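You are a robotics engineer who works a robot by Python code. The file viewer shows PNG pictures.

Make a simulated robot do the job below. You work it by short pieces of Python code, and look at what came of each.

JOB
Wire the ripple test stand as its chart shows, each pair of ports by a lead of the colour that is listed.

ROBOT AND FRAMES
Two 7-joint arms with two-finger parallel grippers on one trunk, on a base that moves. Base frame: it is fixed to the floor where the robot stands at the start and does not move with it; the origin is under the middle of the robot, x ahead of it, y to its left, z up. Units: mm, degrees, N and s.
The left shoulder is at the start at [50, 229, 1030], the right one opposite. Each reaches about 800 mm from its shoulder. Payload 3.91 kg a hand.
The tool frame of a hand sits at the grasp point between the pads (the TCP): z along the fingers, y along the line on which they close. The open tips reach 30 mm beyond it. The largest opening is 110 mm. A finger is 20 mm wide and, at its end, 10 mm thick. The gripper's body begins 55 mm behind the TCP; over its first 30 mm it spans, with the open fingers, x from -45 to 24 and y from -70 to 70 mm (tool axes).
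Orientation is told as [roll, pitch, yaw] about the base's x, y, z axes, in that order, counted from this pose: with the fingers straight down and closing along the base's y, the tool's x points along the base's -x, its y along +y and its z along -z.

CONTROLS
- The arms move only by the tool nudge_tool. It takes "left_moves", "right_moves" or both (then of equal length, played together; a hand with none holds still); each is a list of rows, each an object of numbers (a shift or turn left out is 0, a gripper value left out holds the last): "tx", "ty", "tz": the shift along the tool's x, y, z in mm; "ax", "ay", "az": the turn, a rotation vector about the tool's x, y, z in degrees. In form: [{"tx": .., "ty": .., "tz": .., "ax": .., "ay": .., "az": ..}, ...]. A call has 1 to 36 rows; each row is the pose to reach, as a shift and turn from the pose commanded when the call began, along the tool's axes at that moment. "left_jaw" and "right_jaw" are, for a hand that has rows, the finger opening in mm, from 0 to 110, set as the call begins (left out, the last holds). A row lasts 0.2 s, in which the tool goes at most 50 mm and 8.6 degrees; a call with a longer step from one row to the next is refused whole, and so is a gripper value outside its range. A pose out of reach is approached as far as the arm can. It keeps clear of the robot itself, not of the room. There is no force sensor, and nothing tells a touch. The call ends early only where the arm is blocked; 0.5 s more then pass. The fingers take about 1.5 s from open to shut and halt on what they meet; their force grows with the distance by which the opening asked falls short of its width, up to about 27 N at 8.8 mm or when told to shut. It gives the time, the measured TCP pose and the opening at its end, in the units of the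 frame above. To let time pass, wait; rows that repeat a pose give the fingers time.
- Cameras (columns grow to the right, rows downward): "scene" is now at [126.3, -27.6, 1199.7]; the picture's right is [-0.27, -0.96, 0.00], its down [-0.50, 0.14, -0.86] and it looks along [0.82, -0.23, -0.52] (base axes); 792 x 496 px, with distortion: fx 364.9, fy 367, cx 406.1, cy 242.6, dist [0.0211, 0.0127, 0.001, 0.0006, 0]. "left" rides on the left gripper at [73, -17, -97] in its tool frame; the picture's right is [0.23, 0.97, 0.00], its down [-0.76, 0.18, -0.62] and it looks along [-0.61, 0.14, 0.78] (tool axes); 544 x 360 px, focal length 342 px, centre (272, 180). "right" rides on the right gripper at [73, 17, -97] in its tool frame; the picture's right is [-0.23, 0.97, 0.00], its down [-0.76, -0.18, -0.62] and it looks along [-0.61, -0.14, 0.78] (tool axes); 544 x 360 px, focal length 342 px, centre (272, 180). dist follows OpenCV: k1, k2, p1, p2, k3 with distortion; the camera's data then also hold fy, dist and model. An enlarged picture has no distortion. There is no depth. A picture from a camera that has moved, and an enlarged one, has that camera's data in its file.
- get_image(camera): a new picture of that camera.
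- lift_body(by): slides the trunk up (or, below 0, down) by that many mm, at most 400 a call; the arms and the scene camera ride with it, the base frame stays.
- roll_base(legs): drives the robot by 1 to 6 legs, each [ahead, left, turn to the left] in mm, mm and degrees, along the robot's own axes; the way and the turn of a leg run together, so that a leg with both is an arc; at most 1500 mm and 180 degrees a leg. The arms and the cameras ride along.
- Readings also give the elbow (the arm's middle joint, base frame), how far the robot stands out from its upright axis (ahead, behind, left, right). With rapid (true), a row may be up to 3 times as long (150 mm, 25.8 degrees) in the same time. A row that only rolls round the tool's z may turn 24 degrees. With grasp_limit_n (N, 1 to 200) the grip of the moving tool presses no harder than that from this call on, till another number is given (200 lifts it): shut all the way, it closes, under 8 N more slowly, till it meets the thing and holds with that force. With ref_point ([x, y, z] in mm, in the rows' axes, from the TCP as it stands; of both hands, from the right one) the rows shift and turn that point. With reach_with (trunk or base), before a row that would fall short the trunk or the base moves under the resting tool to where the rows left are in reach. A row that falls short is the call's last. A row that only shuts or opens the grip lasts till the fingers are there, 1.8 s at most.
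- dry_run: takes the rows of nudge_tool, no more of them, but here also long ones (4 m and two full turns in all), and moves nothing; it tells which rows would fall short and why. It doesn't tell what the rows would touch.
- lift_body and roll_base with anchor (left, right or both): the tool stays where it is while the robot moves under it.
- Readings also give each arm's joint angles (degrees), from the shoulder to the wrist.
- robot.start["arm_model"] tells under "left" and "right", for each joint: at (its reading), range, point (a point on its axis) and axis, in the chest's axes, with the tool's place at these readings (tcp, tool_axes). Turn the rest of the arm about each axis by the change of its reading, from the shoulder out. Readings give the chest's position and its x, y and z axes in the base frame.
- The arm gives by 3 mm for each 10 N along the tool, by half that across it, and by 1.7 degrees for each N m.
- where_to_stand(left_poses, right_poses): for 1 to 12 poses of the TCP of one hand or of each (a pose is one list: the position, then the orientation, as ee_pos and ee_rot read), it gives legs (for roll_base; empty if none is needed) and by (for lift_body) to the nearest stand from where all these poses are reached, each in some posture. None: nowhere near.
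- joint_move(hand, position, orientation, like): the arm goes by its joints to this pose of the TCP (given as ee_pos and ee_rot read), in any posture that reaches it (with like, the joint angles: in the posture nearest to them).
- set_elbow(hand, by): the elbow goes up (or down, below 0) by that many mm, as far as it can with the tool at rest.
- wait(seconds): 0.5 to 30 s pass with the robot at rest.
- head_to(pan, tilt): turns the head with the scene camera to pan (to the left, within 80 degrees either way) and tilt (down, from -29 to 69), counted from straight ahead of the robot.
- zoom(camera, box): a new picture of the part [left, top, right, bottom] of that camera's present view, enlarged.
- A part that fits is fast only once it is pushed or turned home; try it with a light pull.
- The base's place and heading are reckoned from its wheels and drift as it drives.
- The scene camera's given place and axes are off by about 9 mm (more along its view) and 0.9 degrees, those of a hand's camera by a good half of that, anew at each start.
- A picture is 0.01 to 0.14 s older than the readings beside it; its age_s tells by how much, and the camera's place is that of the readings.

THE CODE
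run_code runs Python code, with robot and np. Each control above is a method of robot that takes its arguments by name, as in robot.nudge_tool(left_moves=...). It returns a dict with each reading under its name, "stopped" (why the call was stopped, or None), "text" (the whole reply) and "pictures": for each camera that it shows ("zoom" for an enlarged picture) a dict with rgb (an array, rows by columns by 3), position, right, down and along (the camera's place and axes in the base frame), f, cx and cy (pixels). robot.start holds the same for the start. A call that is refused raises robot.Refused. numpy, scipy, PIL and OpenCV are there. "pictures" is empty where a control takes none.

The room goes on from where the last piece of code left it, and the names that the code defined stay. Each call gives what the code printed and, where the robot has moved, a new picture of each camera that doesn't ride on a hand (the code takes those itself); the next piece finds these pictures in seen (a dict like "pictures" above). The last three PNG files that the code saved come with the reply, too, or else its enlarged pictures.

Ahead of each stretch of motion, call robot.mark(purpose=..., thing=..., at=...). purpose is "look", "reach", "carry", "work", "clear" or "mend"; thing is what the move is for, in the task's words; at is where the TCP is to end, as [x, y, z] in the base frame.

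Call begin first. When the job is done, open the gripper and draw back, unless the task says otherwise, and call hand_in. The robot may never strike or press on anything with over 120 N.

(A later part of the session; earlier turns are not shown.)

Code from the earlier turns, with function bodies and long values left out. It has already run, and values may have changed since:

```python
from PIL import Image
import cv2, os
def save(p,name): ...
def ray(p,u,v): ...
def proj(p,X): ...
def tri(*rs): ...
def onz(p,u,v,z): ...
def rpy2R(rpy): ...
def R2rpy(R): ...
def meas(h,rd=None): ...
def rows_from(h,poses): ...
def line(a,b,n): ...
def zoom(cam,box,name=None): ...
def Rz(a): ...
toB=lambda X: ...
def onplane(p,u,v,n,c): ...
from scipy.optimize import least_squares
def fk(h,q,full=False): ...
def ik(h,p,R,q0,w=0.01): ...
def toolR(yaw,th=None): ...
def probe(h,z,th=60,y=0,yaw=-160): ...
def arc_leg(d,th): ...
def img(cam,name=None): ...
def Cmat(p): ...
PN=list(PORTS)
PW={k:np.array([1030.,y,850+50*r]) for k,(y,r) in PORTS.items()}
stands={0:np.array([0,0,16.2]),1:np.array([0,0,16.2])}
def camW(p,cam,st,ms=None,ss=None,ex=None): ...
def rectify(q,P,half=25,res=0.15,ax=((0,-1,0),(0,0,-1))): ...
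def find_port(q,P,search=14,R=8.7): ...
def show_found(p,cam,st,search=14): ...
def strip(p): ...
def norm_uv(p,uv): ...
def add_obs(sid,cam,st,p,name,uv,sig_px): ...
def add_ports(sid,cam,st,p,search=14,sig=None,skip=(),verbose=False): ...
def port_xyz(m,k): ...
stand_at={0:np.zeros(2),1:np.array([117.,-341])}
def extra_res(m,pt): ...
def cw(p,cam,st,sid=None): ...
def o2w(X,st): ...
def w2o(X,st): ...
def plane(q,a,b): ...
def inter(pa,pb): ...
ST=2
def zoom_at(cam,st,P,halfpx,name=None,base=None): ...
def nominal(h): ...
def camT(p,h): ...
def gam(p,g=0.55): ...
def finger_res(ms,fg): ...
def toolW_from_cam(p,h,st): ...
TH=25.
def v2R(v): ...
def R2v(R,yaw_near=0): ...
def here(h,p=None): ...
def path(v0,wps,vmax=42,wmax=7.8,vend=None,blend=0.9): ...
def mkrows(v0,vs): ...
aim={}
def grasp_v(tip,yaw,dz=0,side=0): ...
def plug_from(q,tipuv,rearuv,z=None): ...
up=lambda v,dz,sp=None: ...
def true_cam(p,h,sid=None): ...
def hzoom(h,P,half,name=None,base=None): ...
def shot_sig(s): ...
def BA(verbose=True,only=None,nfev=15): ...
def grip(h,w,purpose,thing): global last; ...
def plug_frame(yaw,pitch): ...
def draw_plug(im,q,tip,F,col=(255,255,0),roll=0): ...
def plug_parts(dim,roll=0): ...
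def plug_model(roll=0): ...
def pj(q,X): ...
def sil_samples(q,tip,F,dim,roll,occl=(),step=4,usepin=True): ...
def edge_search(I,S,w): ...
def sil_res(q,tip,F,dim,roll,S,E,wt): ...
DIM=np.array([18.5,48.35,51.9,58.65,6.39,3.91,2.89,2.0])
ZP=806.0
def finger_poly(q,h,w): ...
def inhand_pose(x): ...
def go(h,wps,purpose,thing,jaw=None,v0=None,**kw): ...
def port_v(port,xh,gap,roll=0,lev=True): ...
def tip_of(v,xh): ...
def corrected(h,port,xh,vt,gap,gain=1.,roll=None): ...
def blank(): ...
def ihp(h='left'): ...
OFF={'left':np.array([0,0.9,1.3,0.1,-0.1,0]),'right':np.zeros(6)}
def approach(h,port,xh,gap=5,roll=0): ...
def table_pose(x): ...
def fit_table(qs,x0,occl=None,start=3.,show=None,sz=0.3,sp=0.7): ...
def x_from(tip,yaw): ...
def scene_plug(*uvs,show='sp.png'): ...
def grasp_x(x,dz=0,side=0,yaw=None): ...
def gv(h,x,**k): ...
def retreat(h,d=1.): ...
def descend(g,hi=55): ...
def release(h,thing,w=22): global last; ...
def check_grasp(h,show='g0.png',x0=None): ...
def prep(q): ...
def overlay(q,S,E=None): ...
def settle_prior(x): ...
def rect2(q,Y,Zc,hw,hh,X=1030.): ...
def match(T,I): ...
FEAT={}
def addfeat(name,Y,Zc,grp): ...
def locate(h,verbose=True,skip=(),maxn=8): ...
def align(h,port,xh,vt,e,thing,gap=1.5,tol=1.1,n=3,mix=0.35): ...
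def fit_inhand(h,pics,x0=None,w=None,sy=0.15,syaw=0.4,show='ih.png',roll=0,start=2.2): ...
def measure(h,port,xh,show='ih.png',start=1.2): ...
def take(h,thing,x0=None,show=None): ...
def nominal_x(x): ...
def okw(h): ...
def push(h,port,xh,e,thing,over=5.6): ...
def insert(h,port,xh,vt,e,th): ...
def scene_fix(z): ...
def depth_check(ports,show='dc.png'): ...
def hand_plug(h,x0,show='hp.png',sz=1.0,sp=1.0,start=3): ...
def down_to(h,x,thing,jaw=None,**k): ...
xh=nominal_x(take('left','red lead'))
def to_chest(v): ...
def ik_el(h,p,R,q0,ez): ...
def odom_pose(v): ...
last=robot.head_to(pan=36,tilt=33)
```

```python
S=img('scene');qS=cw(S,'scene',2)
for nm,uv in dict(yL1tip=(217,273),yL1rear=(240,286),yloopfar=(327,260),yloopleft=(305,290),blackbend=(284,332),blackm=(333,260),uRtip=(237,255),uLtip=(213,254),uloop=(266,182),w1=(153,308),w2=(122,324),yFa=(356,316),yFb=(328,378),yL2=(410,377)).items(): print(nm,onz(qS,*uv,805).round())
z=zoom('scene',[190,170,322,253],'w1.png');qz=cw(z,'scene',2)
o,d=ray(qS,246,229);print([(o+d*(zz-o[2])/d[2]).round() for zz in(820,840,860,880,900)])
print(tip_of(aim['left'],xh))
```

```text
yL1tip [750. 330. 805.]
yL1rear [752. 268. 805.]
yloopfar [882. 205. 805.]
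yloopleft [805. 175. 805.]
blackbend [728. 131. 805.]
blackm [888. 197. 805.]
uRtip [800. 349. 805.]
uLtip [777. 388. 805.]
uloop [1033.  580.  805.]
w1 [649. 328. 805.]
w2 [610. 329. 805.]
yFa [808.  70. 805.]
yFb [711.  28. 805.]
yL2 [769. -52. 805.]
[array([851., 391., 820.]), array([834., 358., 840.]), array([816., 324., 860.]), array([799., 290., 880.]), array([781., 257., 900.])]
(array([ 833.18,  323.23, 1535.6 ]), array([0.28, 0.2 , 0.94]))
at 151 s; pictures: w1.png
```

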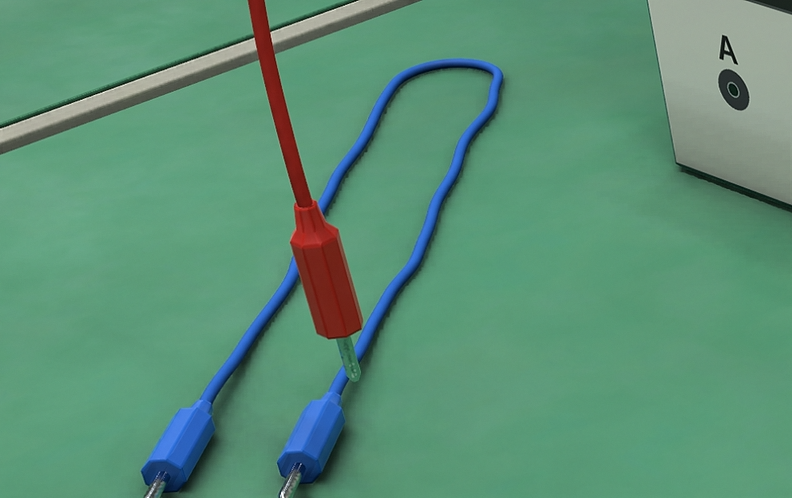

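```python
xh=fit_inhand('left',ihp(),xh,show=None)
wp=[np.r_[865,325,1455,35,90,0,24],np.r_[815,215,1340,22,75,0,32],np.r_[765,110,1180,8,52,0,40],np.r_[770,60,1000,0,30,0,40],np.r_[900,76,885,0,TH,0,36]]+approach('left','DC+',xh,gap=7)
go('left',wp,'carry','red lead to COUPLING UNIT DC+')
vt,xh,e=measure('left','DC+',xh)
```

```text
in hand [ 11.8   0.  -26.   -0.1  -1.2   0.6] tip [ 47.84  -0.05 -26.77] med 0.53
30 rows; at [972.8  82.5 868.7   0.   26.1  -0.1] err [-2.8  3.  -1.   0.  -0.1 -0.1] w 10.7 q [104.0, 61.2, -106.3, 92.0, 82.9, -63.2, 32.7] chest z 1024.7
['DC-:2', 'BE:1', '-:1', '+:1'] res 0.2 true-aim [-2.1   2.46  0.01  0.02 -0.13 -0.06]
in hand [ 11.8  -0.  -25.9   0.1  -0.4   0.6] tip [ 47.77   0.06 -26.14] med 0.33
tip-port [-8.19  2.06 -0.49] axis yaw,pitch [0.1 0.8]
at 157 s; pictures: scene, ih.png
```

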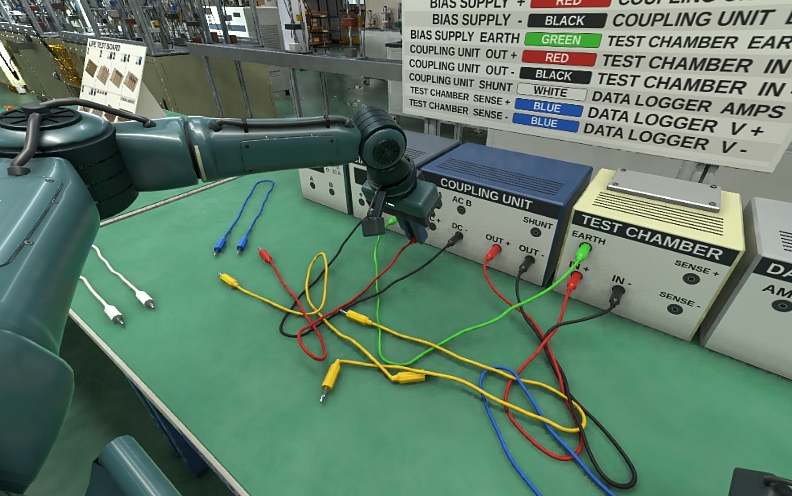

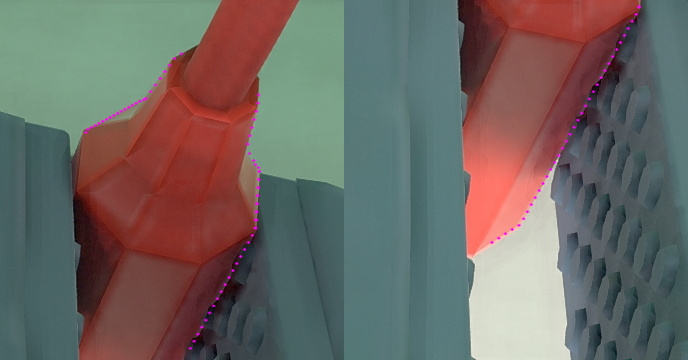

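```python
vt,xh,e=insert('left','DC+',xh,vt,e,'red lead into COUPLING UNIT DC+')
PL=scene_plug(((258,248),(273,265)))
```

```text
5 rows; at [980.5  79.2 870.1  -0.1  25.4   0.1] err [-1.5  0.4 -0.  -0.1 -0.1  0.1] w 10.7 q [103.7, 59.4, -106.0, 89.8, 83.8, -64.0, 31.9] chest z 1024.7
['DC-:2', 'BE:2', '-:1'] res 0.1 true-aim [-1.57  0.1   0.77 -0.03 -0.04  0.05]
in hand [ 11.7  -0.  -25.9   0.1  -0.4   1.2] tip [ 47.72   0.07 -26.18] med 0.32
tip-port [-1.72 -1.08  0.07] axis yaw,pitch [0.1 0. ]
9 rows; at [1001.6   79.9  870.8    0.1   24.6    0. ] err [-6.3  0.4  0.7  0.1 -0.9  0. ] w 10.7 q [103.8, 55.1, -107.1, 82.9, 86.8, -63.5, 28.8] chest z 1024.5
['DC-:2', 'BE:3', 'X5:1', '-:1'] res 0.2 true-aim [-6.77  0.6   0.89  0.05 -0.85  0.08]
in hand [ 12.    0.  -26.   -0.    0.3   0.4] tip [ 48.04   0.02 -25.86] med 0.36
tip-port [18.87  0.21 -0.22] axis yaw,pitch [ 0.  -0.1]
depth by hand travel 18.54
HOME
plug tip [832.7 337.6 806. ] yaw,pitch,roll [79.5 -0.  -0.4] z 806.0 med 0.45
at 161 s; pictures: scene, ih.png, sp.png
```

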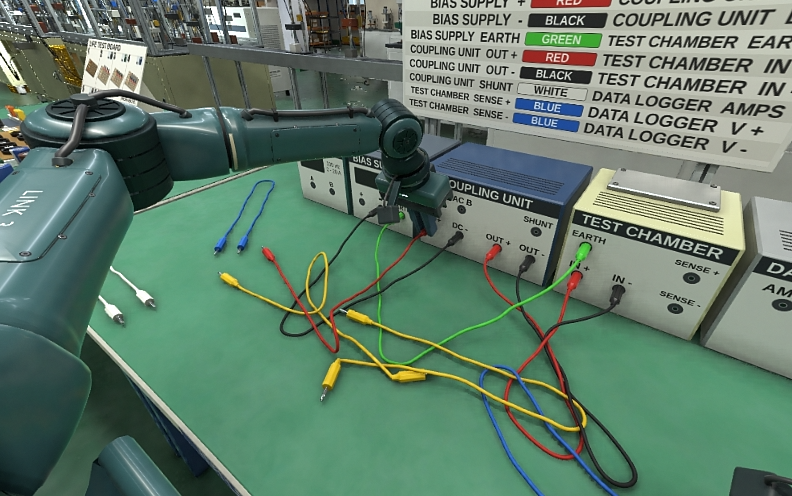

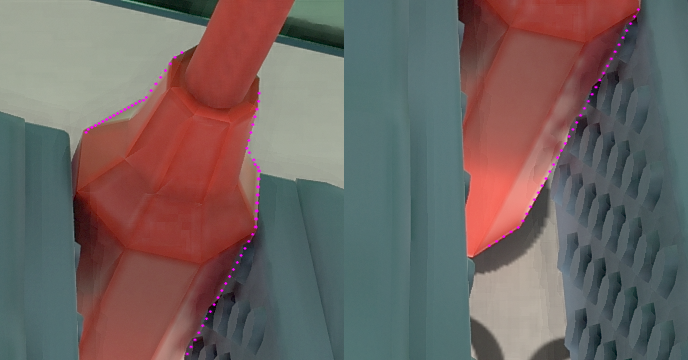

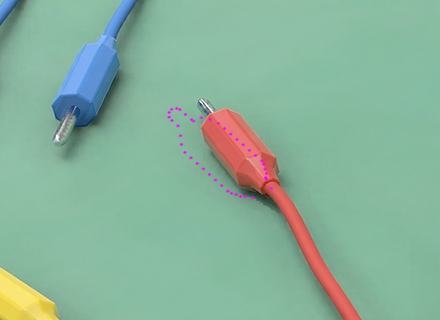

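```python
PL=scene_plug(((263.3,246.5),(275,262)))
if 55<PL[0][3]<85:
    release('left','red lead');g=gv('left',PL[0])
    go('left',[retreat('left'),np.r_[925,130,915,15,TH,0]]+descend(g,60),'reach','red lead, second plug',jaw=30)
    x0=check_grasp('left')
```

```text
plug tip [841.4 335.7 806. ] yaw,pitch,roll [73.2  0.   0.3] z 806.0 med 0.38
jaw 21.8 None
16 rows; at [824.7 290.4 831.6  73.2  25.   -0.1] err [-2.7  1.4  1.   0.  -0.  -0.1] w 30.0 q [107.0, 84.2, -111.7, 96.7, 66.1, -83.1, 87.2] chest z 1022.9
in hand [ 12.2   2.1 -26.2   0.3   1.1  26.6] tip [ 48.22   2.32 -25.51] med 0.15
at 165 s; pictures: scene, sp.png, g0.png
```

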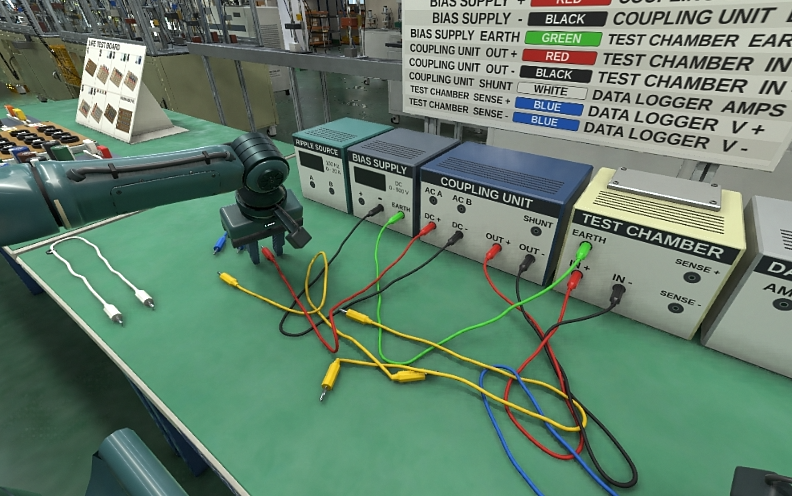

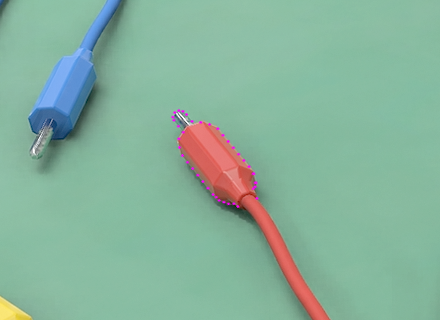

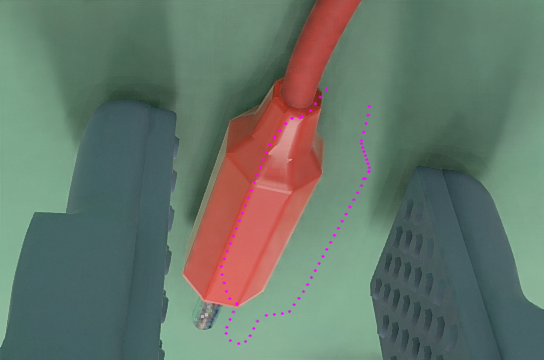

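```python
xh=take('left','red lead, second plug',show='g1.png');xr=xh.copy();xh=nominal_x(xh);a=aim['left']
if okw('left') and 8<xh[0]<16:
    go('left',[np.r_[a[0]+6,a[1],a[2]+28,a[3]-8,TH,0,26],np.r_[915,256,872,5,TH,0]]+approach('left','+',xh,gap=6.5),'carry','red lead to BIAS SUPPLY +')
    vt,xh,e=measure('left','+',xh)
```

```text
jaw 11.1 None
in hand [ 12.1  -0.2 -26.4  -0.4  -0.    0.8] tip [ 48.13  -0.39 -26.37] med 0.22
15 rows; at [973.9 249.8 868.9   0.2  25.3  -0.2] err [-2.3  0.2 -1.2  0.2 -0.1 -0.2] w 11.0 q [102.6, 66.6, -106.6, 67.0, 97.1, -62.0, -1.2] chest z 1028.8
['-:1', 'BE:2', 'B:2', 'A:2'] res 0.4 true-aim [-1.64  0.2   0.12  0.19 -0.08 -0.1 ]
in hand [ 12.3  -0.1 -26.6   0.   -0.8   0.2] tip [ 48.34  -0.07 -27.08] med 0.32
tip-port [-6.91 -0.26 -1.65] axis yaw,pitch [ 0.2 -0.5]
at 169 s; pictures: scene, g1.png, ih.png
```

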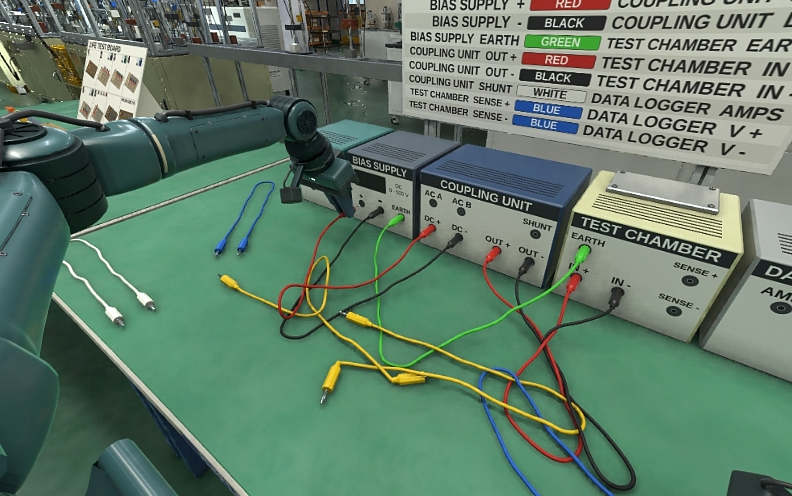

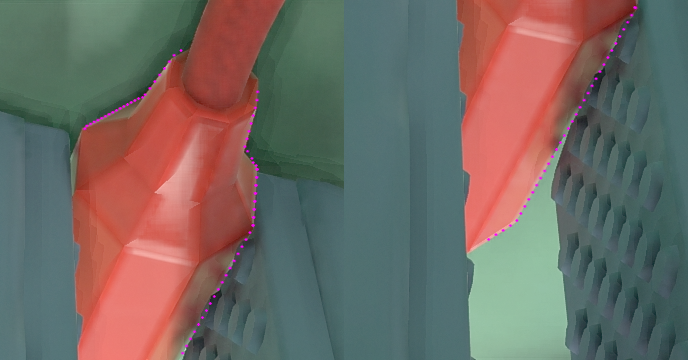

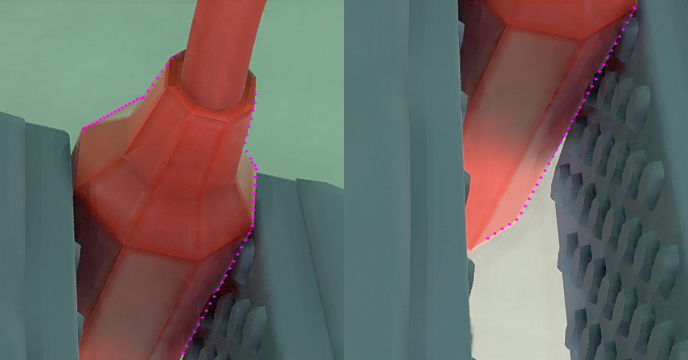

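```python
vt,xh,e=insert('left','+',xh,vt,e,'red lead into BIAS SUPPLY +')
W1=zoom('scene',[205,240,465,410],'w1.png');W2=zoom('scene',[440,340,660,480],'w2.png')
```

```text
4 rows; at [979.8 250.5 870.7   0.   26.   -0.3] err [-1.2  0.7  0.   0.1  0.1 -0.3] w 11.0 q [102.2, 65.9, -106.2, 65.9, 97.4, -61.5, -1.6] chest z 1028.8
['-:1', 'BE:2', 'B:2', 'A:2'] res 0.4 true-aim [-1.13 -0.02  1.33  0.16  0.08 -0.22]
in hand [ 12.2  -0.1 -26.5  -0.   -0.8   1.2] tip [ 48.17  -0.14 -27.01] med 0.4
tip-port [-1.51 -0.5   0.78] axis yaw,pitch [0.1 0.2]
9 rows; at [999.5 249.1 870.8   0.1  25.1  -0.4] err [-7.1 -1.1  0.7  0.1 -0.8 -0.4] w 11.0 q [100.0, 60.5, -104.8, 57.3, 100.0, -62.7, -5.2] chest z 1028.1
['X5:1', '-:1', 'BE:2', 'B:2', 'X1:1'] res 0.3 true-aim [-6.64  0.16  1.55  0.18 -0.83 -0.37]
in hand [ 12.6  -0.  -26.7   0.   -0.3   0.1] tip [ 48.59   0.01 -26.87] med 0.22
tip-port [18.59  0.13 -0.17] axis yaw,pitch [ 0.1 -0.2]
depth by hand travel 18.17
HOME
at 173 s; pictures: scene, ih.png, w1.png, w2.png
```

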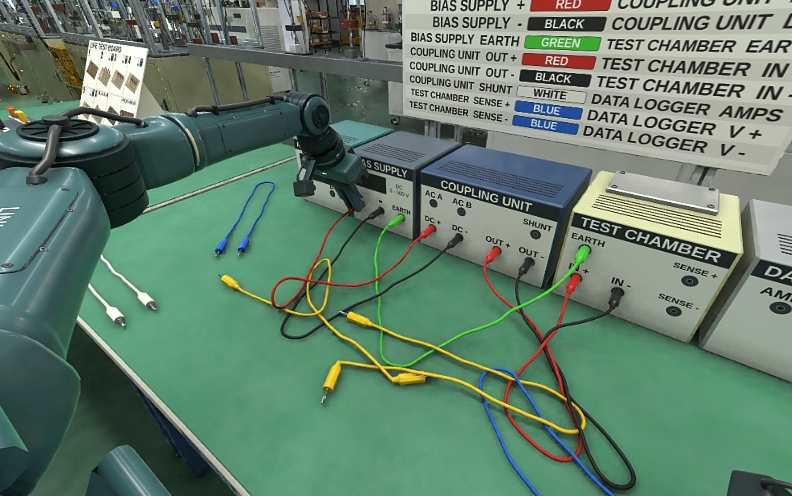

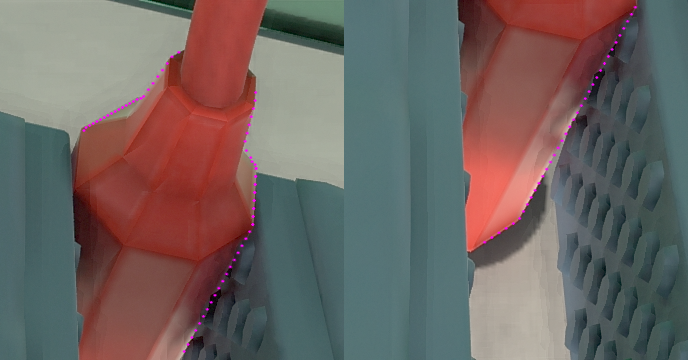

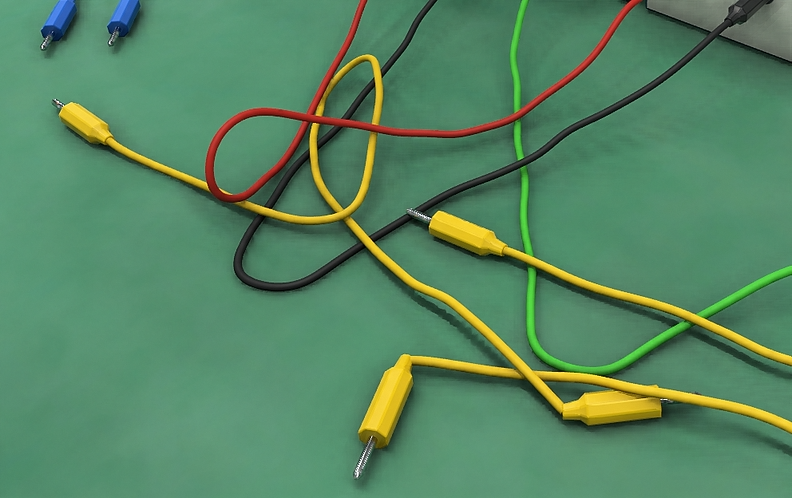

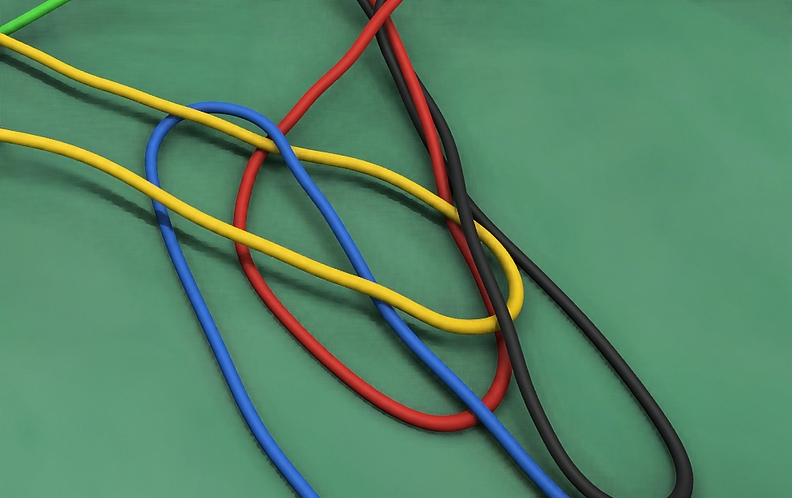

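```python
def zoom_plug(z,*uvs,show='sp.png',sz=0.05,sp=0.1,zz=None):
    qb=cw(z,'scene',ST);base=img('scene');out=[];o=[]
    for a,b in uvs:
        A=onz(qb,*a,zz or ZP);B=onz(qb,*b,zz or ZP);yaw=np.degrees(np.arctan2(*(A-B)[1::-1]));c=(A+B)/2;print('len',np.linalg.norm(A-B).round(1),end=' ')
        x0=x_from(c+29.3*plug_frame(yaw,0)[:,0],yaw);x0[2]=zz or ZP
        zq=zoom_at('scene',ST,c,66,base=base);q=cw(zq,'scene',ST)
        x,ims=fit_table([q],x0,sz=sz,sp=sp,start=2);out.append(x)
        u,v=pj(q,c[None])[0];u=int(np.clip(u,170,622));v=int(np.clip(v,160,338));o.append(ims[0][v-160:v+160,u-170:u+170])
    Image.fromarray(np.hstack(o)).save(show);return out
PY=zoom_plug(W1,((53,101),(108,141)),((407,211),(503,250)),((356,478),(406,358)))
release('left','red lead');g=gv('left',PY[0])
go('left',[retreat('left'),np.r_[915,262,912,22,TH,0]]+descend(g,60),'reach','yellow lead',jaw=30)
x0=check_grasp('left')
```

```text
len 57.6 plug tip [751.  328.9 806. ] yaw,pitch,roll [87.5  0.  -0.8] z 806.0 med 0.38
len 56.9 plug tip [802.2  99.8 806. ] yaw,pitch,roll [97.   0.  -2.5] z 806.0 med 0.09
len 57.8 plug tip [683.3  10.9 806. ] yaw,pitch,roll [-155.5   -0.     0.3] z 806.0 med 0.32
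jaw 22.0 None
18 rows; at [747.2 281.8 830.6  87.4  24.8   0.1] err [-1.6  1.7  0.  -0.  -0.2  0.1] w 29.8 q [102.1, 95.0, -104.8, 109.9, 63.9, -93.1, 101.5] chest z 1022.5
in hand [ 10.2  -1.8 -25.1  -7.2   1.1   1.2] tip [ 45.92  -6.32 -24.41] med 0.29
at 177 s; pictures: scene, sp.png, g0.png
```

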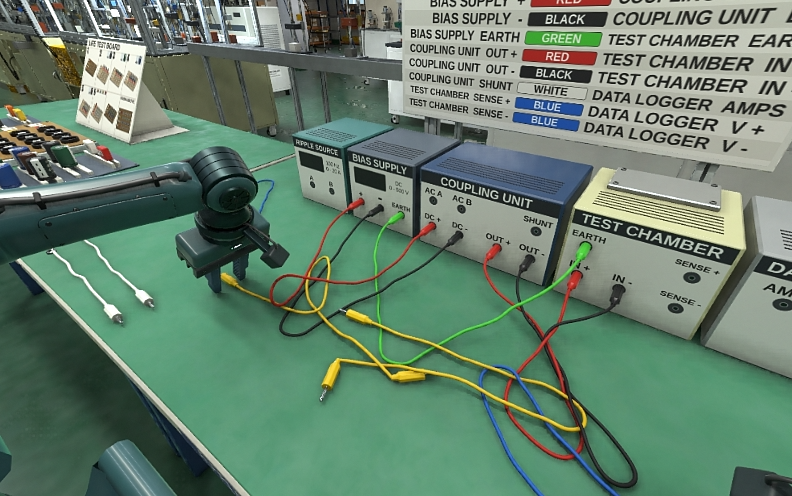

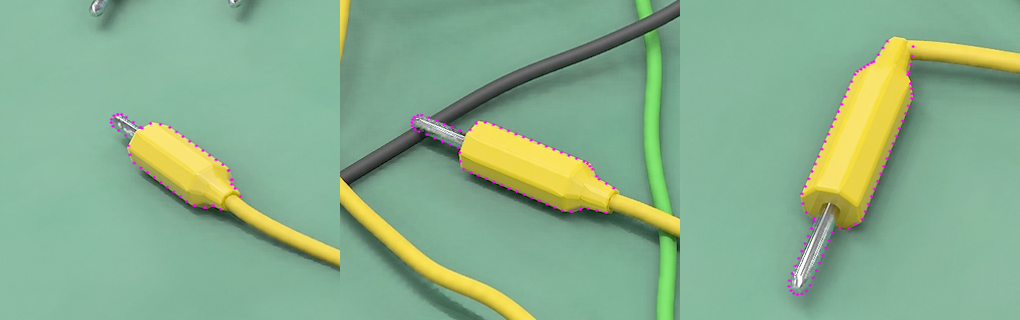

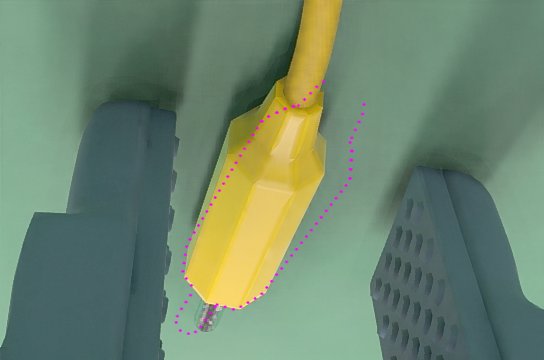

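```python
def scene_obs(st,search=12):
    base=img('scene');obs=[]
    groups={k:PW[k]+np.array([0,0,9]) for k in PN};groups.update({v[2]:v[0] for v in FEAT.values() if v[2][0]=='X'})
    qb=camW(base,'scene',st)
    for k,P in groups.items():
        u,v=proj(qb,P)[0]
        if not(15<u<777 and 15<v<480): continue
        z=zoom_at('scene',st,P,70,base=base);qz=camW(z,'scene',st)
        for nm,(Pf,T,grp) in FEAT.items():
            if grp!=k: continue
            I,ok=rect2(qz,Pf[1],Pf[2],8+search,6.6+search*.6)
            d,sc=match(T,I)
            if sc>0.9: obs.append((nm,Pf,norm_uv(z,pj(qz,(Pf+np.array([0,d[0],d[1]]))[None])[0]),0.7/z['f']))
    return base,obs
def fit_stand(base,obs,s0):
    Pn=np.array([o[1] for o in obs]);o=np.array([o[2] for o in obs]);sg=np.array([a[3] for a in obs])
    def f(x):
        q=camW(base,'scene','t',ss={'t':x[:3]},ex=np.r_[0,0,x[3],x[4:6],0]);X=Pn-q['position'];z=X@q['along']
        return np.r_[((np.stack([X@q['right']/z,X@q['down']/z],1)-o)/sg[:,None]).ravel(),x[3]/.7,x[4:6]/.06]
    s=least_squares(f,np.r_[s0,0,0,0],loss='soft_l1');print(len(obs),'features; stand',s.x,'med',np.median(np.abs(s.fun)).round(2));return s.x[:3]
def base_move(leg,anchor,purpose,thing,at):
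    global last,ST
    b0,o0=scene_obs(ST,5);sA=fit_stand(b0,o0,stands[ST]);old=ST
    def chestW(st): 
        A=np.array(last['chest axes']);return o2w(np.array(last['chest position']),st),np.degrees(np.arctan2(A[0][1],A[0][0]))+stands[st][2]
    c0,y0=chestW(old);h0={h:here(h) for h in aim}
    robot.mark(purpose=purpose,thing=thing,at=w2o(np.array(at,float),ST).round(1).tolist())
    last=robot.roll_base(legs=[leg],**({'anchor':anchor} if anchor else {}));print('stopped',last['stopped'])
    ST=old+1;stands[ST]=stands[old].copy();stand_at[ST]=np.array(last['chest position'][:2])
    b1,o1=scene_obs(ST,14);sB=fit_stand(b1,o1,stands[ST]);stands[ST]=stands[old]+sB-sA
    c1,y1=chestW(ST);print('chest',c0,y0,'->',c1,y1)
    for h in aim:
        h1=here(h)
        if h==anchor: print(h,'anchor moved',h1-h0[h]);aim[h]=aim[h]+h1-h0[h]
        else:
            a=aim[h].copy();a[:3]=c1*[1,1,0]+Rz(y1-y0)@(a[:3]-c0*[1,1,0]);a[3]+=y1-y0;aim[h]=a;print(h,'here-aim',h1-a,'before',h0[h][:3])
xh=nominal_x(take('left','yellow lead'));a=aim['left']
if okw('left') and 8<xh[0]<16:
    go('left',[np.r_[a[0]+8,a[1]+2,a[2]+28,a[3]-8,TH,0,26],np.r_[800,290,875,55,TH,0]],'carry','yellow lead to RIPPLE SOURCE A')
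    base_move([0,110,0],'right','carry','yellow lead to RIPPLE SOURCE A',[800,400,875])
blank()
```

```text
jaw 10.8 None
in hand [ 11.2  -0.2 -25.9   0.6   0.4   1.2] tip [ 47.2    0.22 -25.61] med 0.31
6 rows; at [798.4 290.3 874.   55.   25.1  -0.1] err [-1.6  0.3 -1.   0.   0.1 -0.1] w 10.8 q [103.3, 94.0, -98.3, 104.3, 67.6, -84.3, 65.0] chest z 1022.5
44 features; stand [-10.59 -17.73  19.06   0.3   -0.05  -0.  ] med 0.11
stopped None
38 features; stand [-10.24 -16.88  19.02   0.25  -0.05  -0.01] med 0.1
chest [ 411.94 -283.78 1022.5 ] 0.6752855297863043 -> [ 408.05 -174.91 1024.  ] 0.6810880033431559
left here-aim [ 0.37 -0.29 -0.35  0.09  0.18 -0.09] before [798.42 290.3  873.96]
right anchor moved [-1.29 -1.4  -2.1   0.01 -0.03  0.14]
at 183 s; pictures: scene, b.png
```

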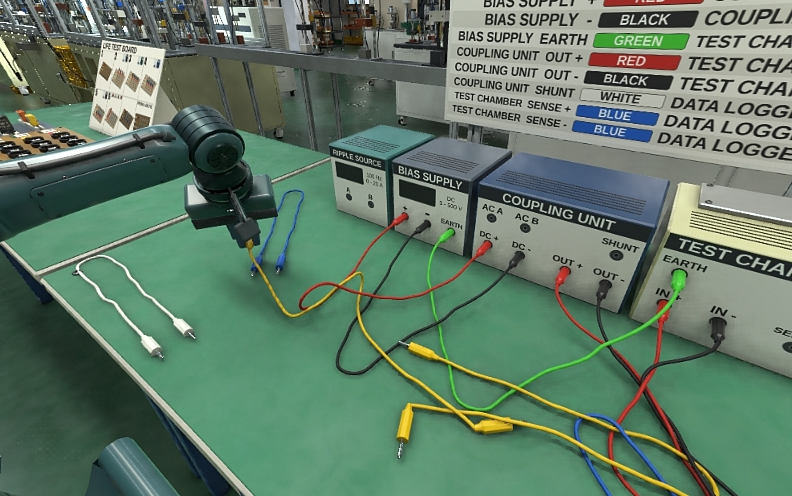

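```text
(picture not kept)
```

```python
aim['left'][:2]+=np.array([1.2,-0.6])
go('left',[np.r_[915,395,872,4,TH,0]]+approach('left','A',xh,gap=7.5),'carry','yellow lead to RIPPLE SOURCE A')
vt,xh,e=measure('left','A',xh)
```

```text
12 rows; at [975.5 396.8 871.    0.1  25.6   0. ] err [-0.6  2.4  1.3  0.1  0.2  0. ] w 10.8 q [98.3, 65.1, -99.5, 57.0, 98.2, -65.0, -9.9] chest z 1020.5
FEW features ['B:2']
['B:2'] res 0.3 true-aim [0.02 1.51 0.94 0.1  0.17 0.03]
in hand [ 11.3  -0.1 -26.    0.8  -0.1   0.9] tip [ 47.33   0.42 -26.09] med 0.32
tip-port [-6.23  1.53  0.04] axis yaw,pitch [0.9 0.5]
at 186 s; pictures: scene, ih.png
```

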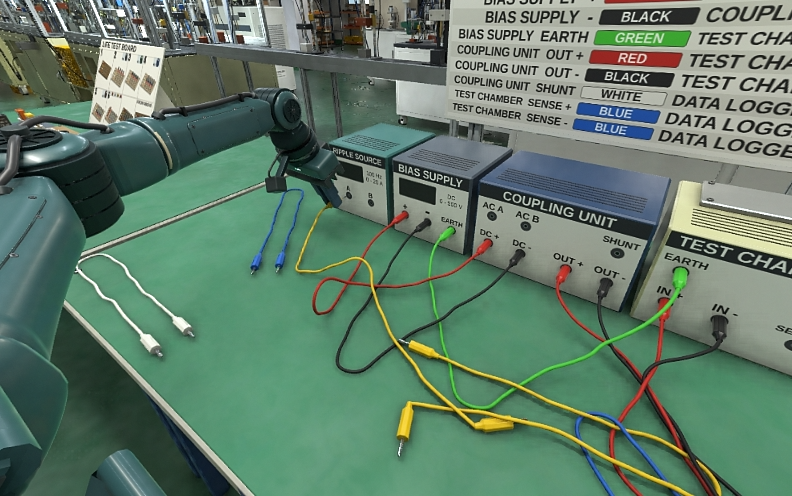

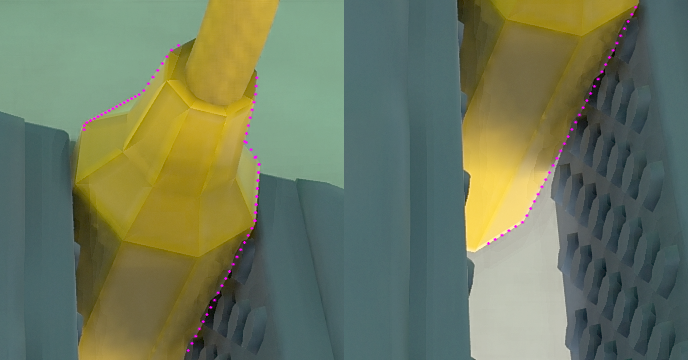

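```python
H=img('left','h.png')
def scene_check(h,port,vt,xh,show='zs.png'):
    z=zoom_at('scene',ST,PW[port]+np.array([-12,0,5]),66);q=scene_fix(z)
    t,F=inhand_pose(xh);R=v2R(vt);tp=vt[:3]+R@t
    u,v=pj(q,(PW[port]-[12,0,0])[None])[0];u=int(u);v=int(v);k=3
    crop=cv2.resize(gam(z,.7)[v-60:v+60,u-90:u+90],None,fx=k,fy=k,interpolation=cv2.INTER_CUBIC)
    qq=dict(q);qq.update(f=q['f']*k,cx=(q['cx']-u+90)*k,cy=(q['cy']-v+60)*k,rgb=crop)
    for s in sil_samples(qq,tp,R@F,DIM,0,step=7): cv2.circle(crop,(int(s[6]),int(s[7])),1,(255,0,255),-1)
    c=pj(qq,PW[port][None])[0];cv2.circle(crop,(int(c[0]),int(c[1])),2,(0,255,255),-1)
    Image.fromarray(crop).save(show)
scene_check('left','A',vt,xh)
```

```text
at 186 s; pictures: h.png, zs.png
```

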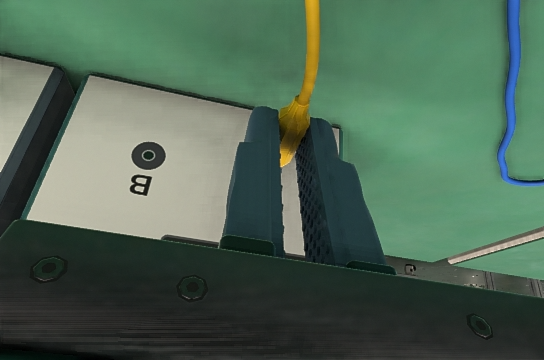

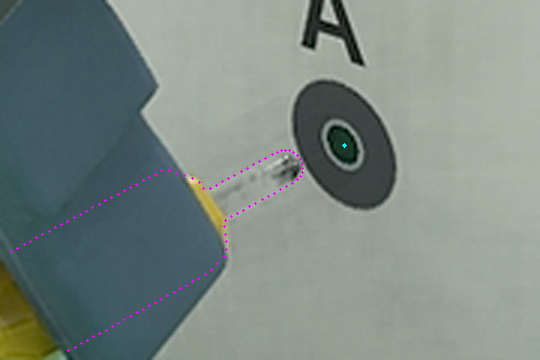

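```python
OFF['left']=np.array([-0.7,0.8,1.0,0.05,-0.05,0])
vt,xh,e=insert('left','A',xh,vt,e,'yellow lead into RIPPLE SOURCE A')
W1=zoom('scene',[370,325,590,463],'w1.png')
```

```text
4 rows; at [981.5 395.2 870.3   0.1  25.3   0. ] err [-0.   1.8  0.2  0.2  0.2  0. ] w 10.8 q [98.0, 63.6, -99.3, 55.0, 98.5, -65.4, -10.5] chest z 1020.5
FEW features ['B:2']
['B:2'] res 0.3 true-aim [0.2  1.4  0.25 0.19 0.24 0.02]
in hand [ 11.1  -0.1 -25.9   0.7  -0.    1.3] tip [ 47.08   0.35 -25.94] med 0.22
tip-port [-1.02  0.39 -0.41] axis yaw,pitch [0.9 0.2]
8 rows; at [1001.2  394.8  870.7    0.1   24.4   -0.2] err [-5.4  1.6  0.4  0.2 -0.6 -0.2] w 10.7 q [96.4, 57.6, -98.0, 45.2, 100.1, -66.9, -14.3] chest z 1022.2
['X1:1', 'B:2'] res 0.4 true-aim [-5.29  1.77  1.19  0.17 -0.6  -0.12]
in hand [ 11.6  -0.  -26.3   0.3   0.    0.9] tip [ 47.65   0.14 -26.26] med 0.34
tip-port [18.81  0.2  -0.19] axis yaw,pitch [ 0.4 -0.5]
depth by hand travel 18.24
HOME
at 189 s; pictures: scene, ih.png, w1.png
```

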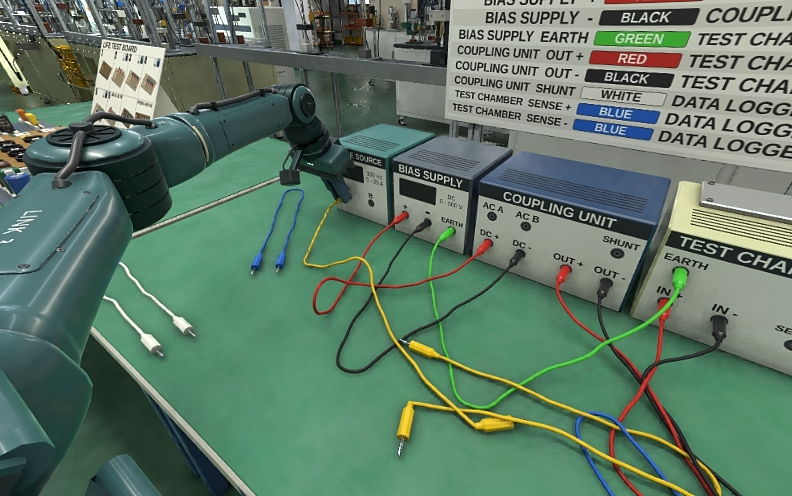

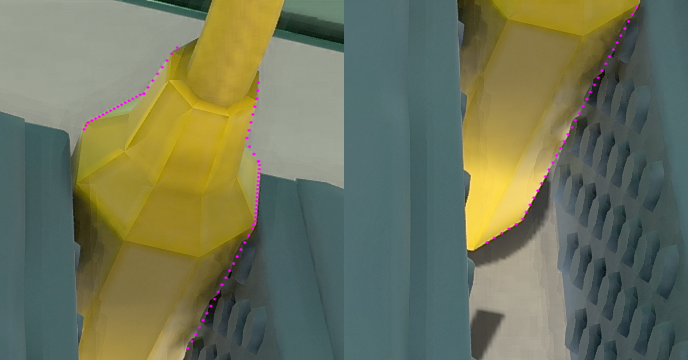

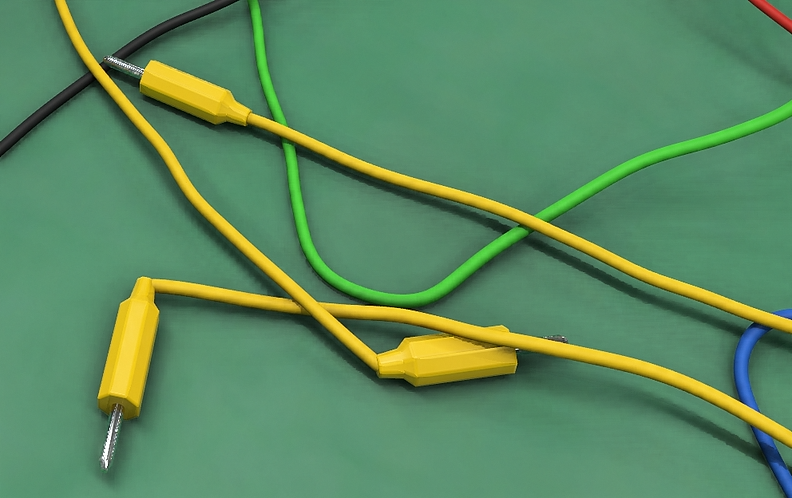

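```python
PY=zoom_plug(W1,((106,470),(146,280)))
g=gv('left',PY[0]);print(g)
wp=[retreat('left'),np.r_[915,350,935,-25,TH,0],np.r_[775,110,925,-125,20,0]]+descend(g,50)
go('left',wp,'reach','yellow lead',jaw=30,dry=True)
for ez in(0,60,120):
    print(ik_el('left',*to_chest(g),np.array([105,40,-105,115,90,-100,-110.]),ez))
```

```text
len 58.4 plug tip [683.   11.4 806. ] yaw,pitch,roll [-156.6   -0.     2.4] z 806.0 med 0.19
[ 727.53   30.18  830.7  -156.59   25.      0.  ]
27 rows: every row is in reach
(array([ 90.49,  58.54, -94.47, 118.77, 113.14, -89.63, -97.9 ]), np.float64(1.5532944302953835e-13))
(array([ 111.1 ,   55.09, -119.17,  118.77,  120.48,  -78.82, -103.37]), np.float64(1.0819828105818611e-13))
(array([ 126.72,   47.01, -139.35,  118.76,  130.04,  -68.15, -111.22]), np.float64(6.239852645473238e-12))
at 189 s; pictures: scene, sp.png
```

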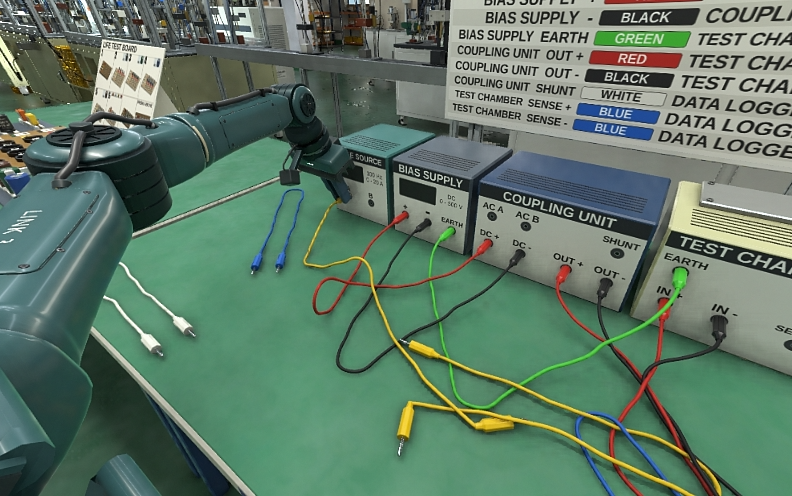

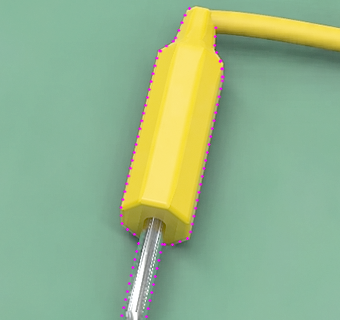

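```python
release('left','yellow lead')
go('left',[retreat('left'),np.r_[915,350,935,-25,TH,0],np.r_[775,110,925,-125,20,0],up(g,50),up(g,26,20)],'reach','second yellow lead',jaw=24)
x=hand_plug('left',PY[0])
```

```text
jaw 21.8 None
25 rows; at [ 727.9   28.6  857.  -156.5   25.     0.1] err [ 0.3 -1.6  0.3  0.1  0.   0.1] w 23.8 q [95.9, 58.3, -94.9, 118.6, 117.6, -91.7, -97.0] chest z 1019.8
plug tip [685.2  12.3 806.7] yaw,pitch,roll [-156.6   -0.4   -0.4] z 806.9 med 0.16
at 195 s; pictures: scene, hp.png
```

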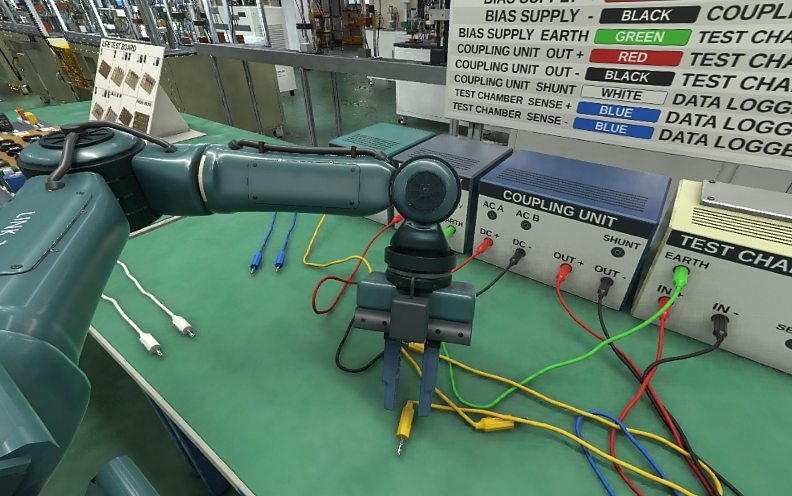

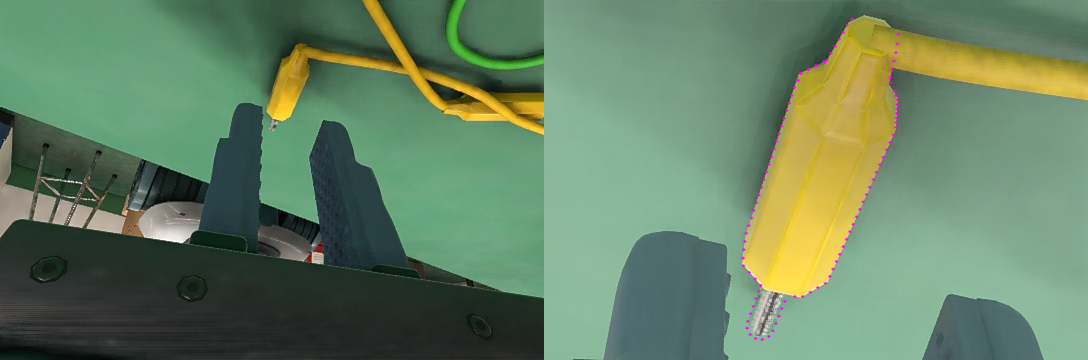

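```python
FRONT=29.3;x[4]=0;down_to('left',x,'second yellow lead');FRONT=30
xh=nominal_x(take('left','second yellow lead'));a=aim['left']
if okw('left') and 8<xh[0]<16:
    go('left',[np.r_[a[0],a[1]-6,a[2]+45,a[3]+8,TH,0,26],np.r_[770,-20,945,-95,TH,0],np.r_[905,20,928,-4,TH,0]]+approach('left','ACB',xh,gap=7),'carry','second yellow lead to COUPLING UNIT AC B')
    vt,xh,e=measure('left','ACB',xh)
```

```text
4 rows; at [ 728.8   30.7  830.5 -156.4   25.1    0.1] err [-0.2 -0.1 -0.2  0.2  0.1  0.1] w 23.8 q [92.6, 58.4, -96.2, 118.2, 114.2, -89.2, -98.4] chest z 1019.8
jaw 11.0 None
in hand [ 13.6   0.  -25.9   0.2   0.8   1. ] tip [ 49.63   0.13 -25.37] med 0.42
26 rows; at [973.6  25.4 919.1   0.   25.5   0.1] err [-0.4  1.2 -0.8  0.1  0.2  0.1] w 11.0 q [109.6, 40.9, -104.4, 94.7, 83.8, -72.2, 54.5] chest z 1020.4
['SHUNT:1', 'OUT+:3', 'DC+:1', 'OUT-:2', 'X7:1', 'X6:1', 'BE:3', 'X5:1'] res 0.4 true-aim [ 0.65  0.88 -0.25  0.04  0.21  0.22]
in hand [ 13.6   0.  -26.1  -0.5   0.5   0.5] tip [ 49.64  -0.25 -25.75] med 0.38
tip-port [-5.53 -0.09 -0.73] axis yaw,pitch [-0.5  1.1]
at 203 s; pictures: scene, ih.png
```

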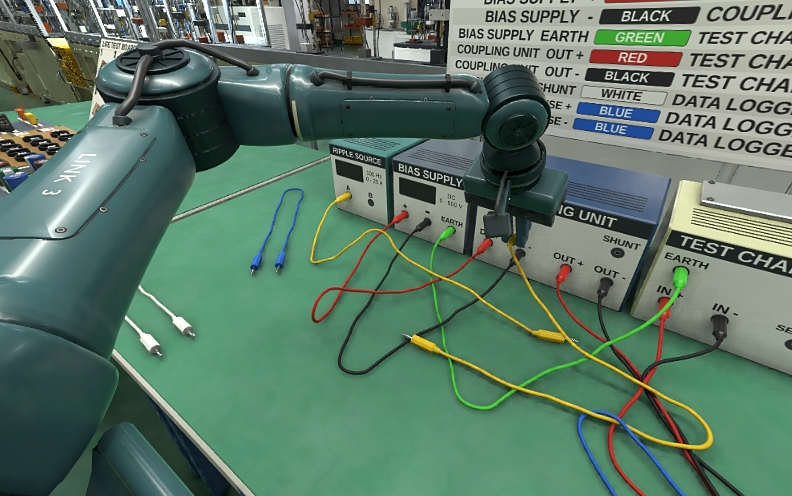

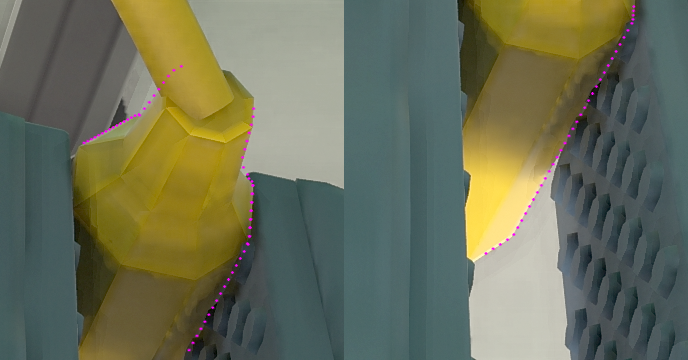

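```python
vt,xh,e=insert('left','ACB',xh,vt,e,'second yellow lead into COUPLING UNIT AC B')
W1=zoom('scene',[470,260,650,373],'w1.png')
```

```text
4 rows; at [980.2  27.7 919.7   0.   24.7   0.1] err [ 0.8  3.3 -1.   0.1  0.2  0.1] w 11.0 q [109.2, 40.2, -104.1, 92.5, 84.9, -72.6, 52.9] chest z 1020.3
['OUT+:3', 'DC+:1', 'OUT-:2', 'X7:1', 'X6:1', 'BE:3', 'X5:1'] res 0.3 true-aim [ 0.51  2.26 -1.01  0.07  0.22  0.14]
in hand [ 13.7   0.1 -26.1  -0.4   0.5   0.6] tip [ 49.65  -0.2  -25.74] med 0.39
tip-port [-0.67  1.56 -1.41] axis yaw,pitch [-0.4  0.2]
3 rows; at [980.2  24.3 920.4   0.   24.7   0.1] err [ 0.8  1.3 -1.5  0.1  0.2  0.1] w 11.0 q [109.3, 39.9, -103.9, 92.4, 85.0, -72.7, 53.1] chest z 1020.3
['OUT+:3', 'DC+:2', 'OUT-:2', 'X7:1', 'X6:1', 'BE:3'] res 0.3 true-aim [ 0.56  0.96 -1.01  0.03  0.22  0.16]
in hand [ 13.6   0.  -26.1  -0.3   0.6   0.2] tip [ 49.59  -0.17 -25.66] med 0.34
tip-port [-0.69 -1.13 -0.06] axis yaw,pitch [-0.4  0.3]
3 rows; at [979.2  26.1 919.7  -0.1  24.7   0.2] err [-0.2  2.1 -2.2 -0.   0.3  0.2] w 11.0 q [109.2, 40.0, -103.9, 92.4, 85.0, -72.7, 53.0] chest z 1020.3
['OUT+:3', 'DC+:2', 'OUT-:2', 'X7:1', 'X6:1', 'BE:3', 'X5:1'] res 0.3 true-aim [ 0.61  1.21 -1.23  0.04  0.28  0.17]
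in hand [ 13.6   0.  -26.   -0.3   0.6  -0.4] tip [ 49.55  -0.18 -25.67] med 0.35
tip-port [-0.64  0.14 -0.18] axis yaw,pitch [-0.4  0.3]
8 rows; at [1000.6   24.9  922.3    0.    23.7    0.2] err [-3.5  1.   0.2  0.1 -0.8  0.2] w 11.0 q [107.8, 36.9, -103.1, 85.6, 86.5, -73.2, 49.0] chest z 1019.4
['ACA:2', 'OUT+:3', 'DC+:2', 'OUT-:1', 'X7:1', 'BE:3'] res 0.4 true-aim [-4.23  1.24 -0.39  0.09 -0.77  0.27]
in hand [ 13.6   0.  -26.1  -0.1   0.7  -2. ] tip [ 49.56  -0.02 -25.65] med 0.46
tip-port [18.79  0.33 -0.11] axis yaw,pitch [-0.1 -0.7]
depth by hand travel 18.78
HOME
at 207 s; pictures: scene, ih.png, w1.png
```

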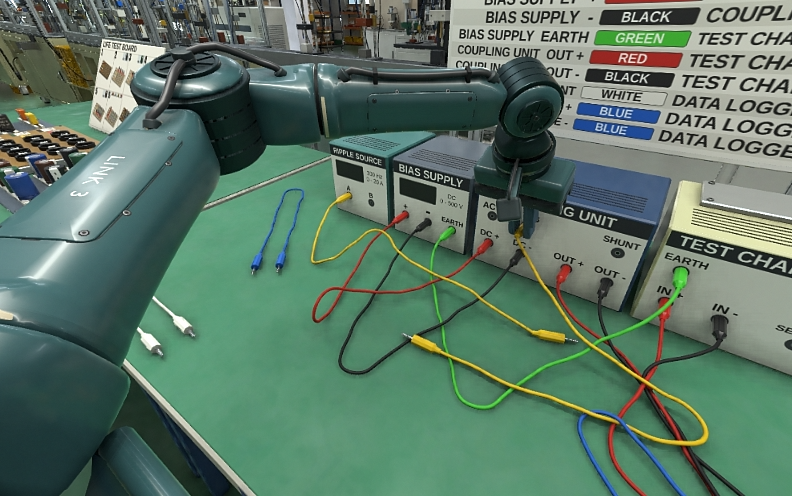

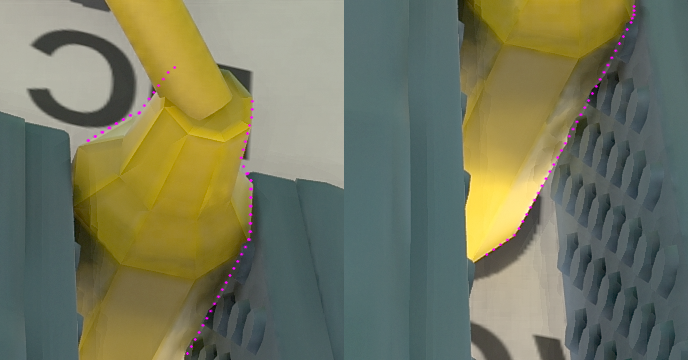

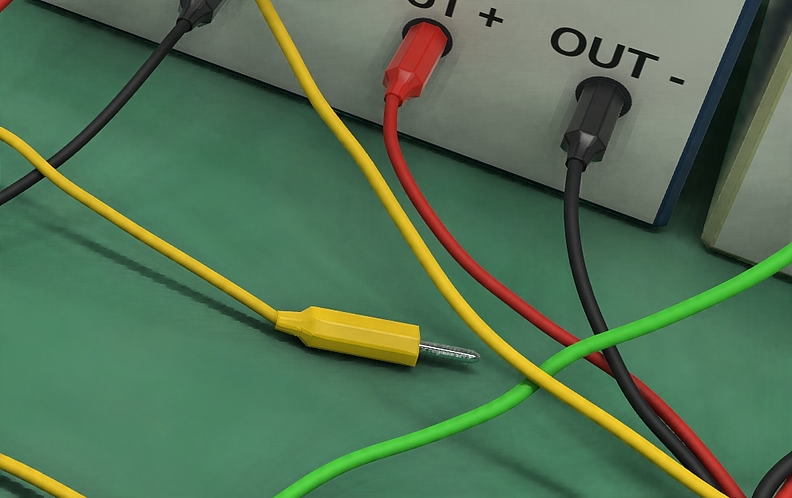

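```python
PY=zoom_plug(W1,((480,358),(277,319)))
g=gv('left',PY[0]);print(g)
R=v2R(g)
for c in([-45,70,-55],[24,70,-55],[24,70,-85],[-45,70,-85],[73,-24,-97]): print(c,(g[:3]+R@np.array(c,float)).round())
H=img('left','h.png')
```

```text
len 57.8 plug tip [935.4 -94.8 806. ] yaw,pitch,roll [-70.1  -0.   -2.2] z 806.0 med 0.04
[918.83 -49.67 830.7  -70.08  25.     0.  ]
[-45, 70, -55] [991. -42. 900.]
[24, 70, -55] [969.  16. 870.]
[24, 70, -85] [965.  28. 898.]
[-45, 70, -85] [986. -30. 927.]
[73, -24, -97] [860.  43. 888.]
at 207 s; pictures: sp.png, h.png
```

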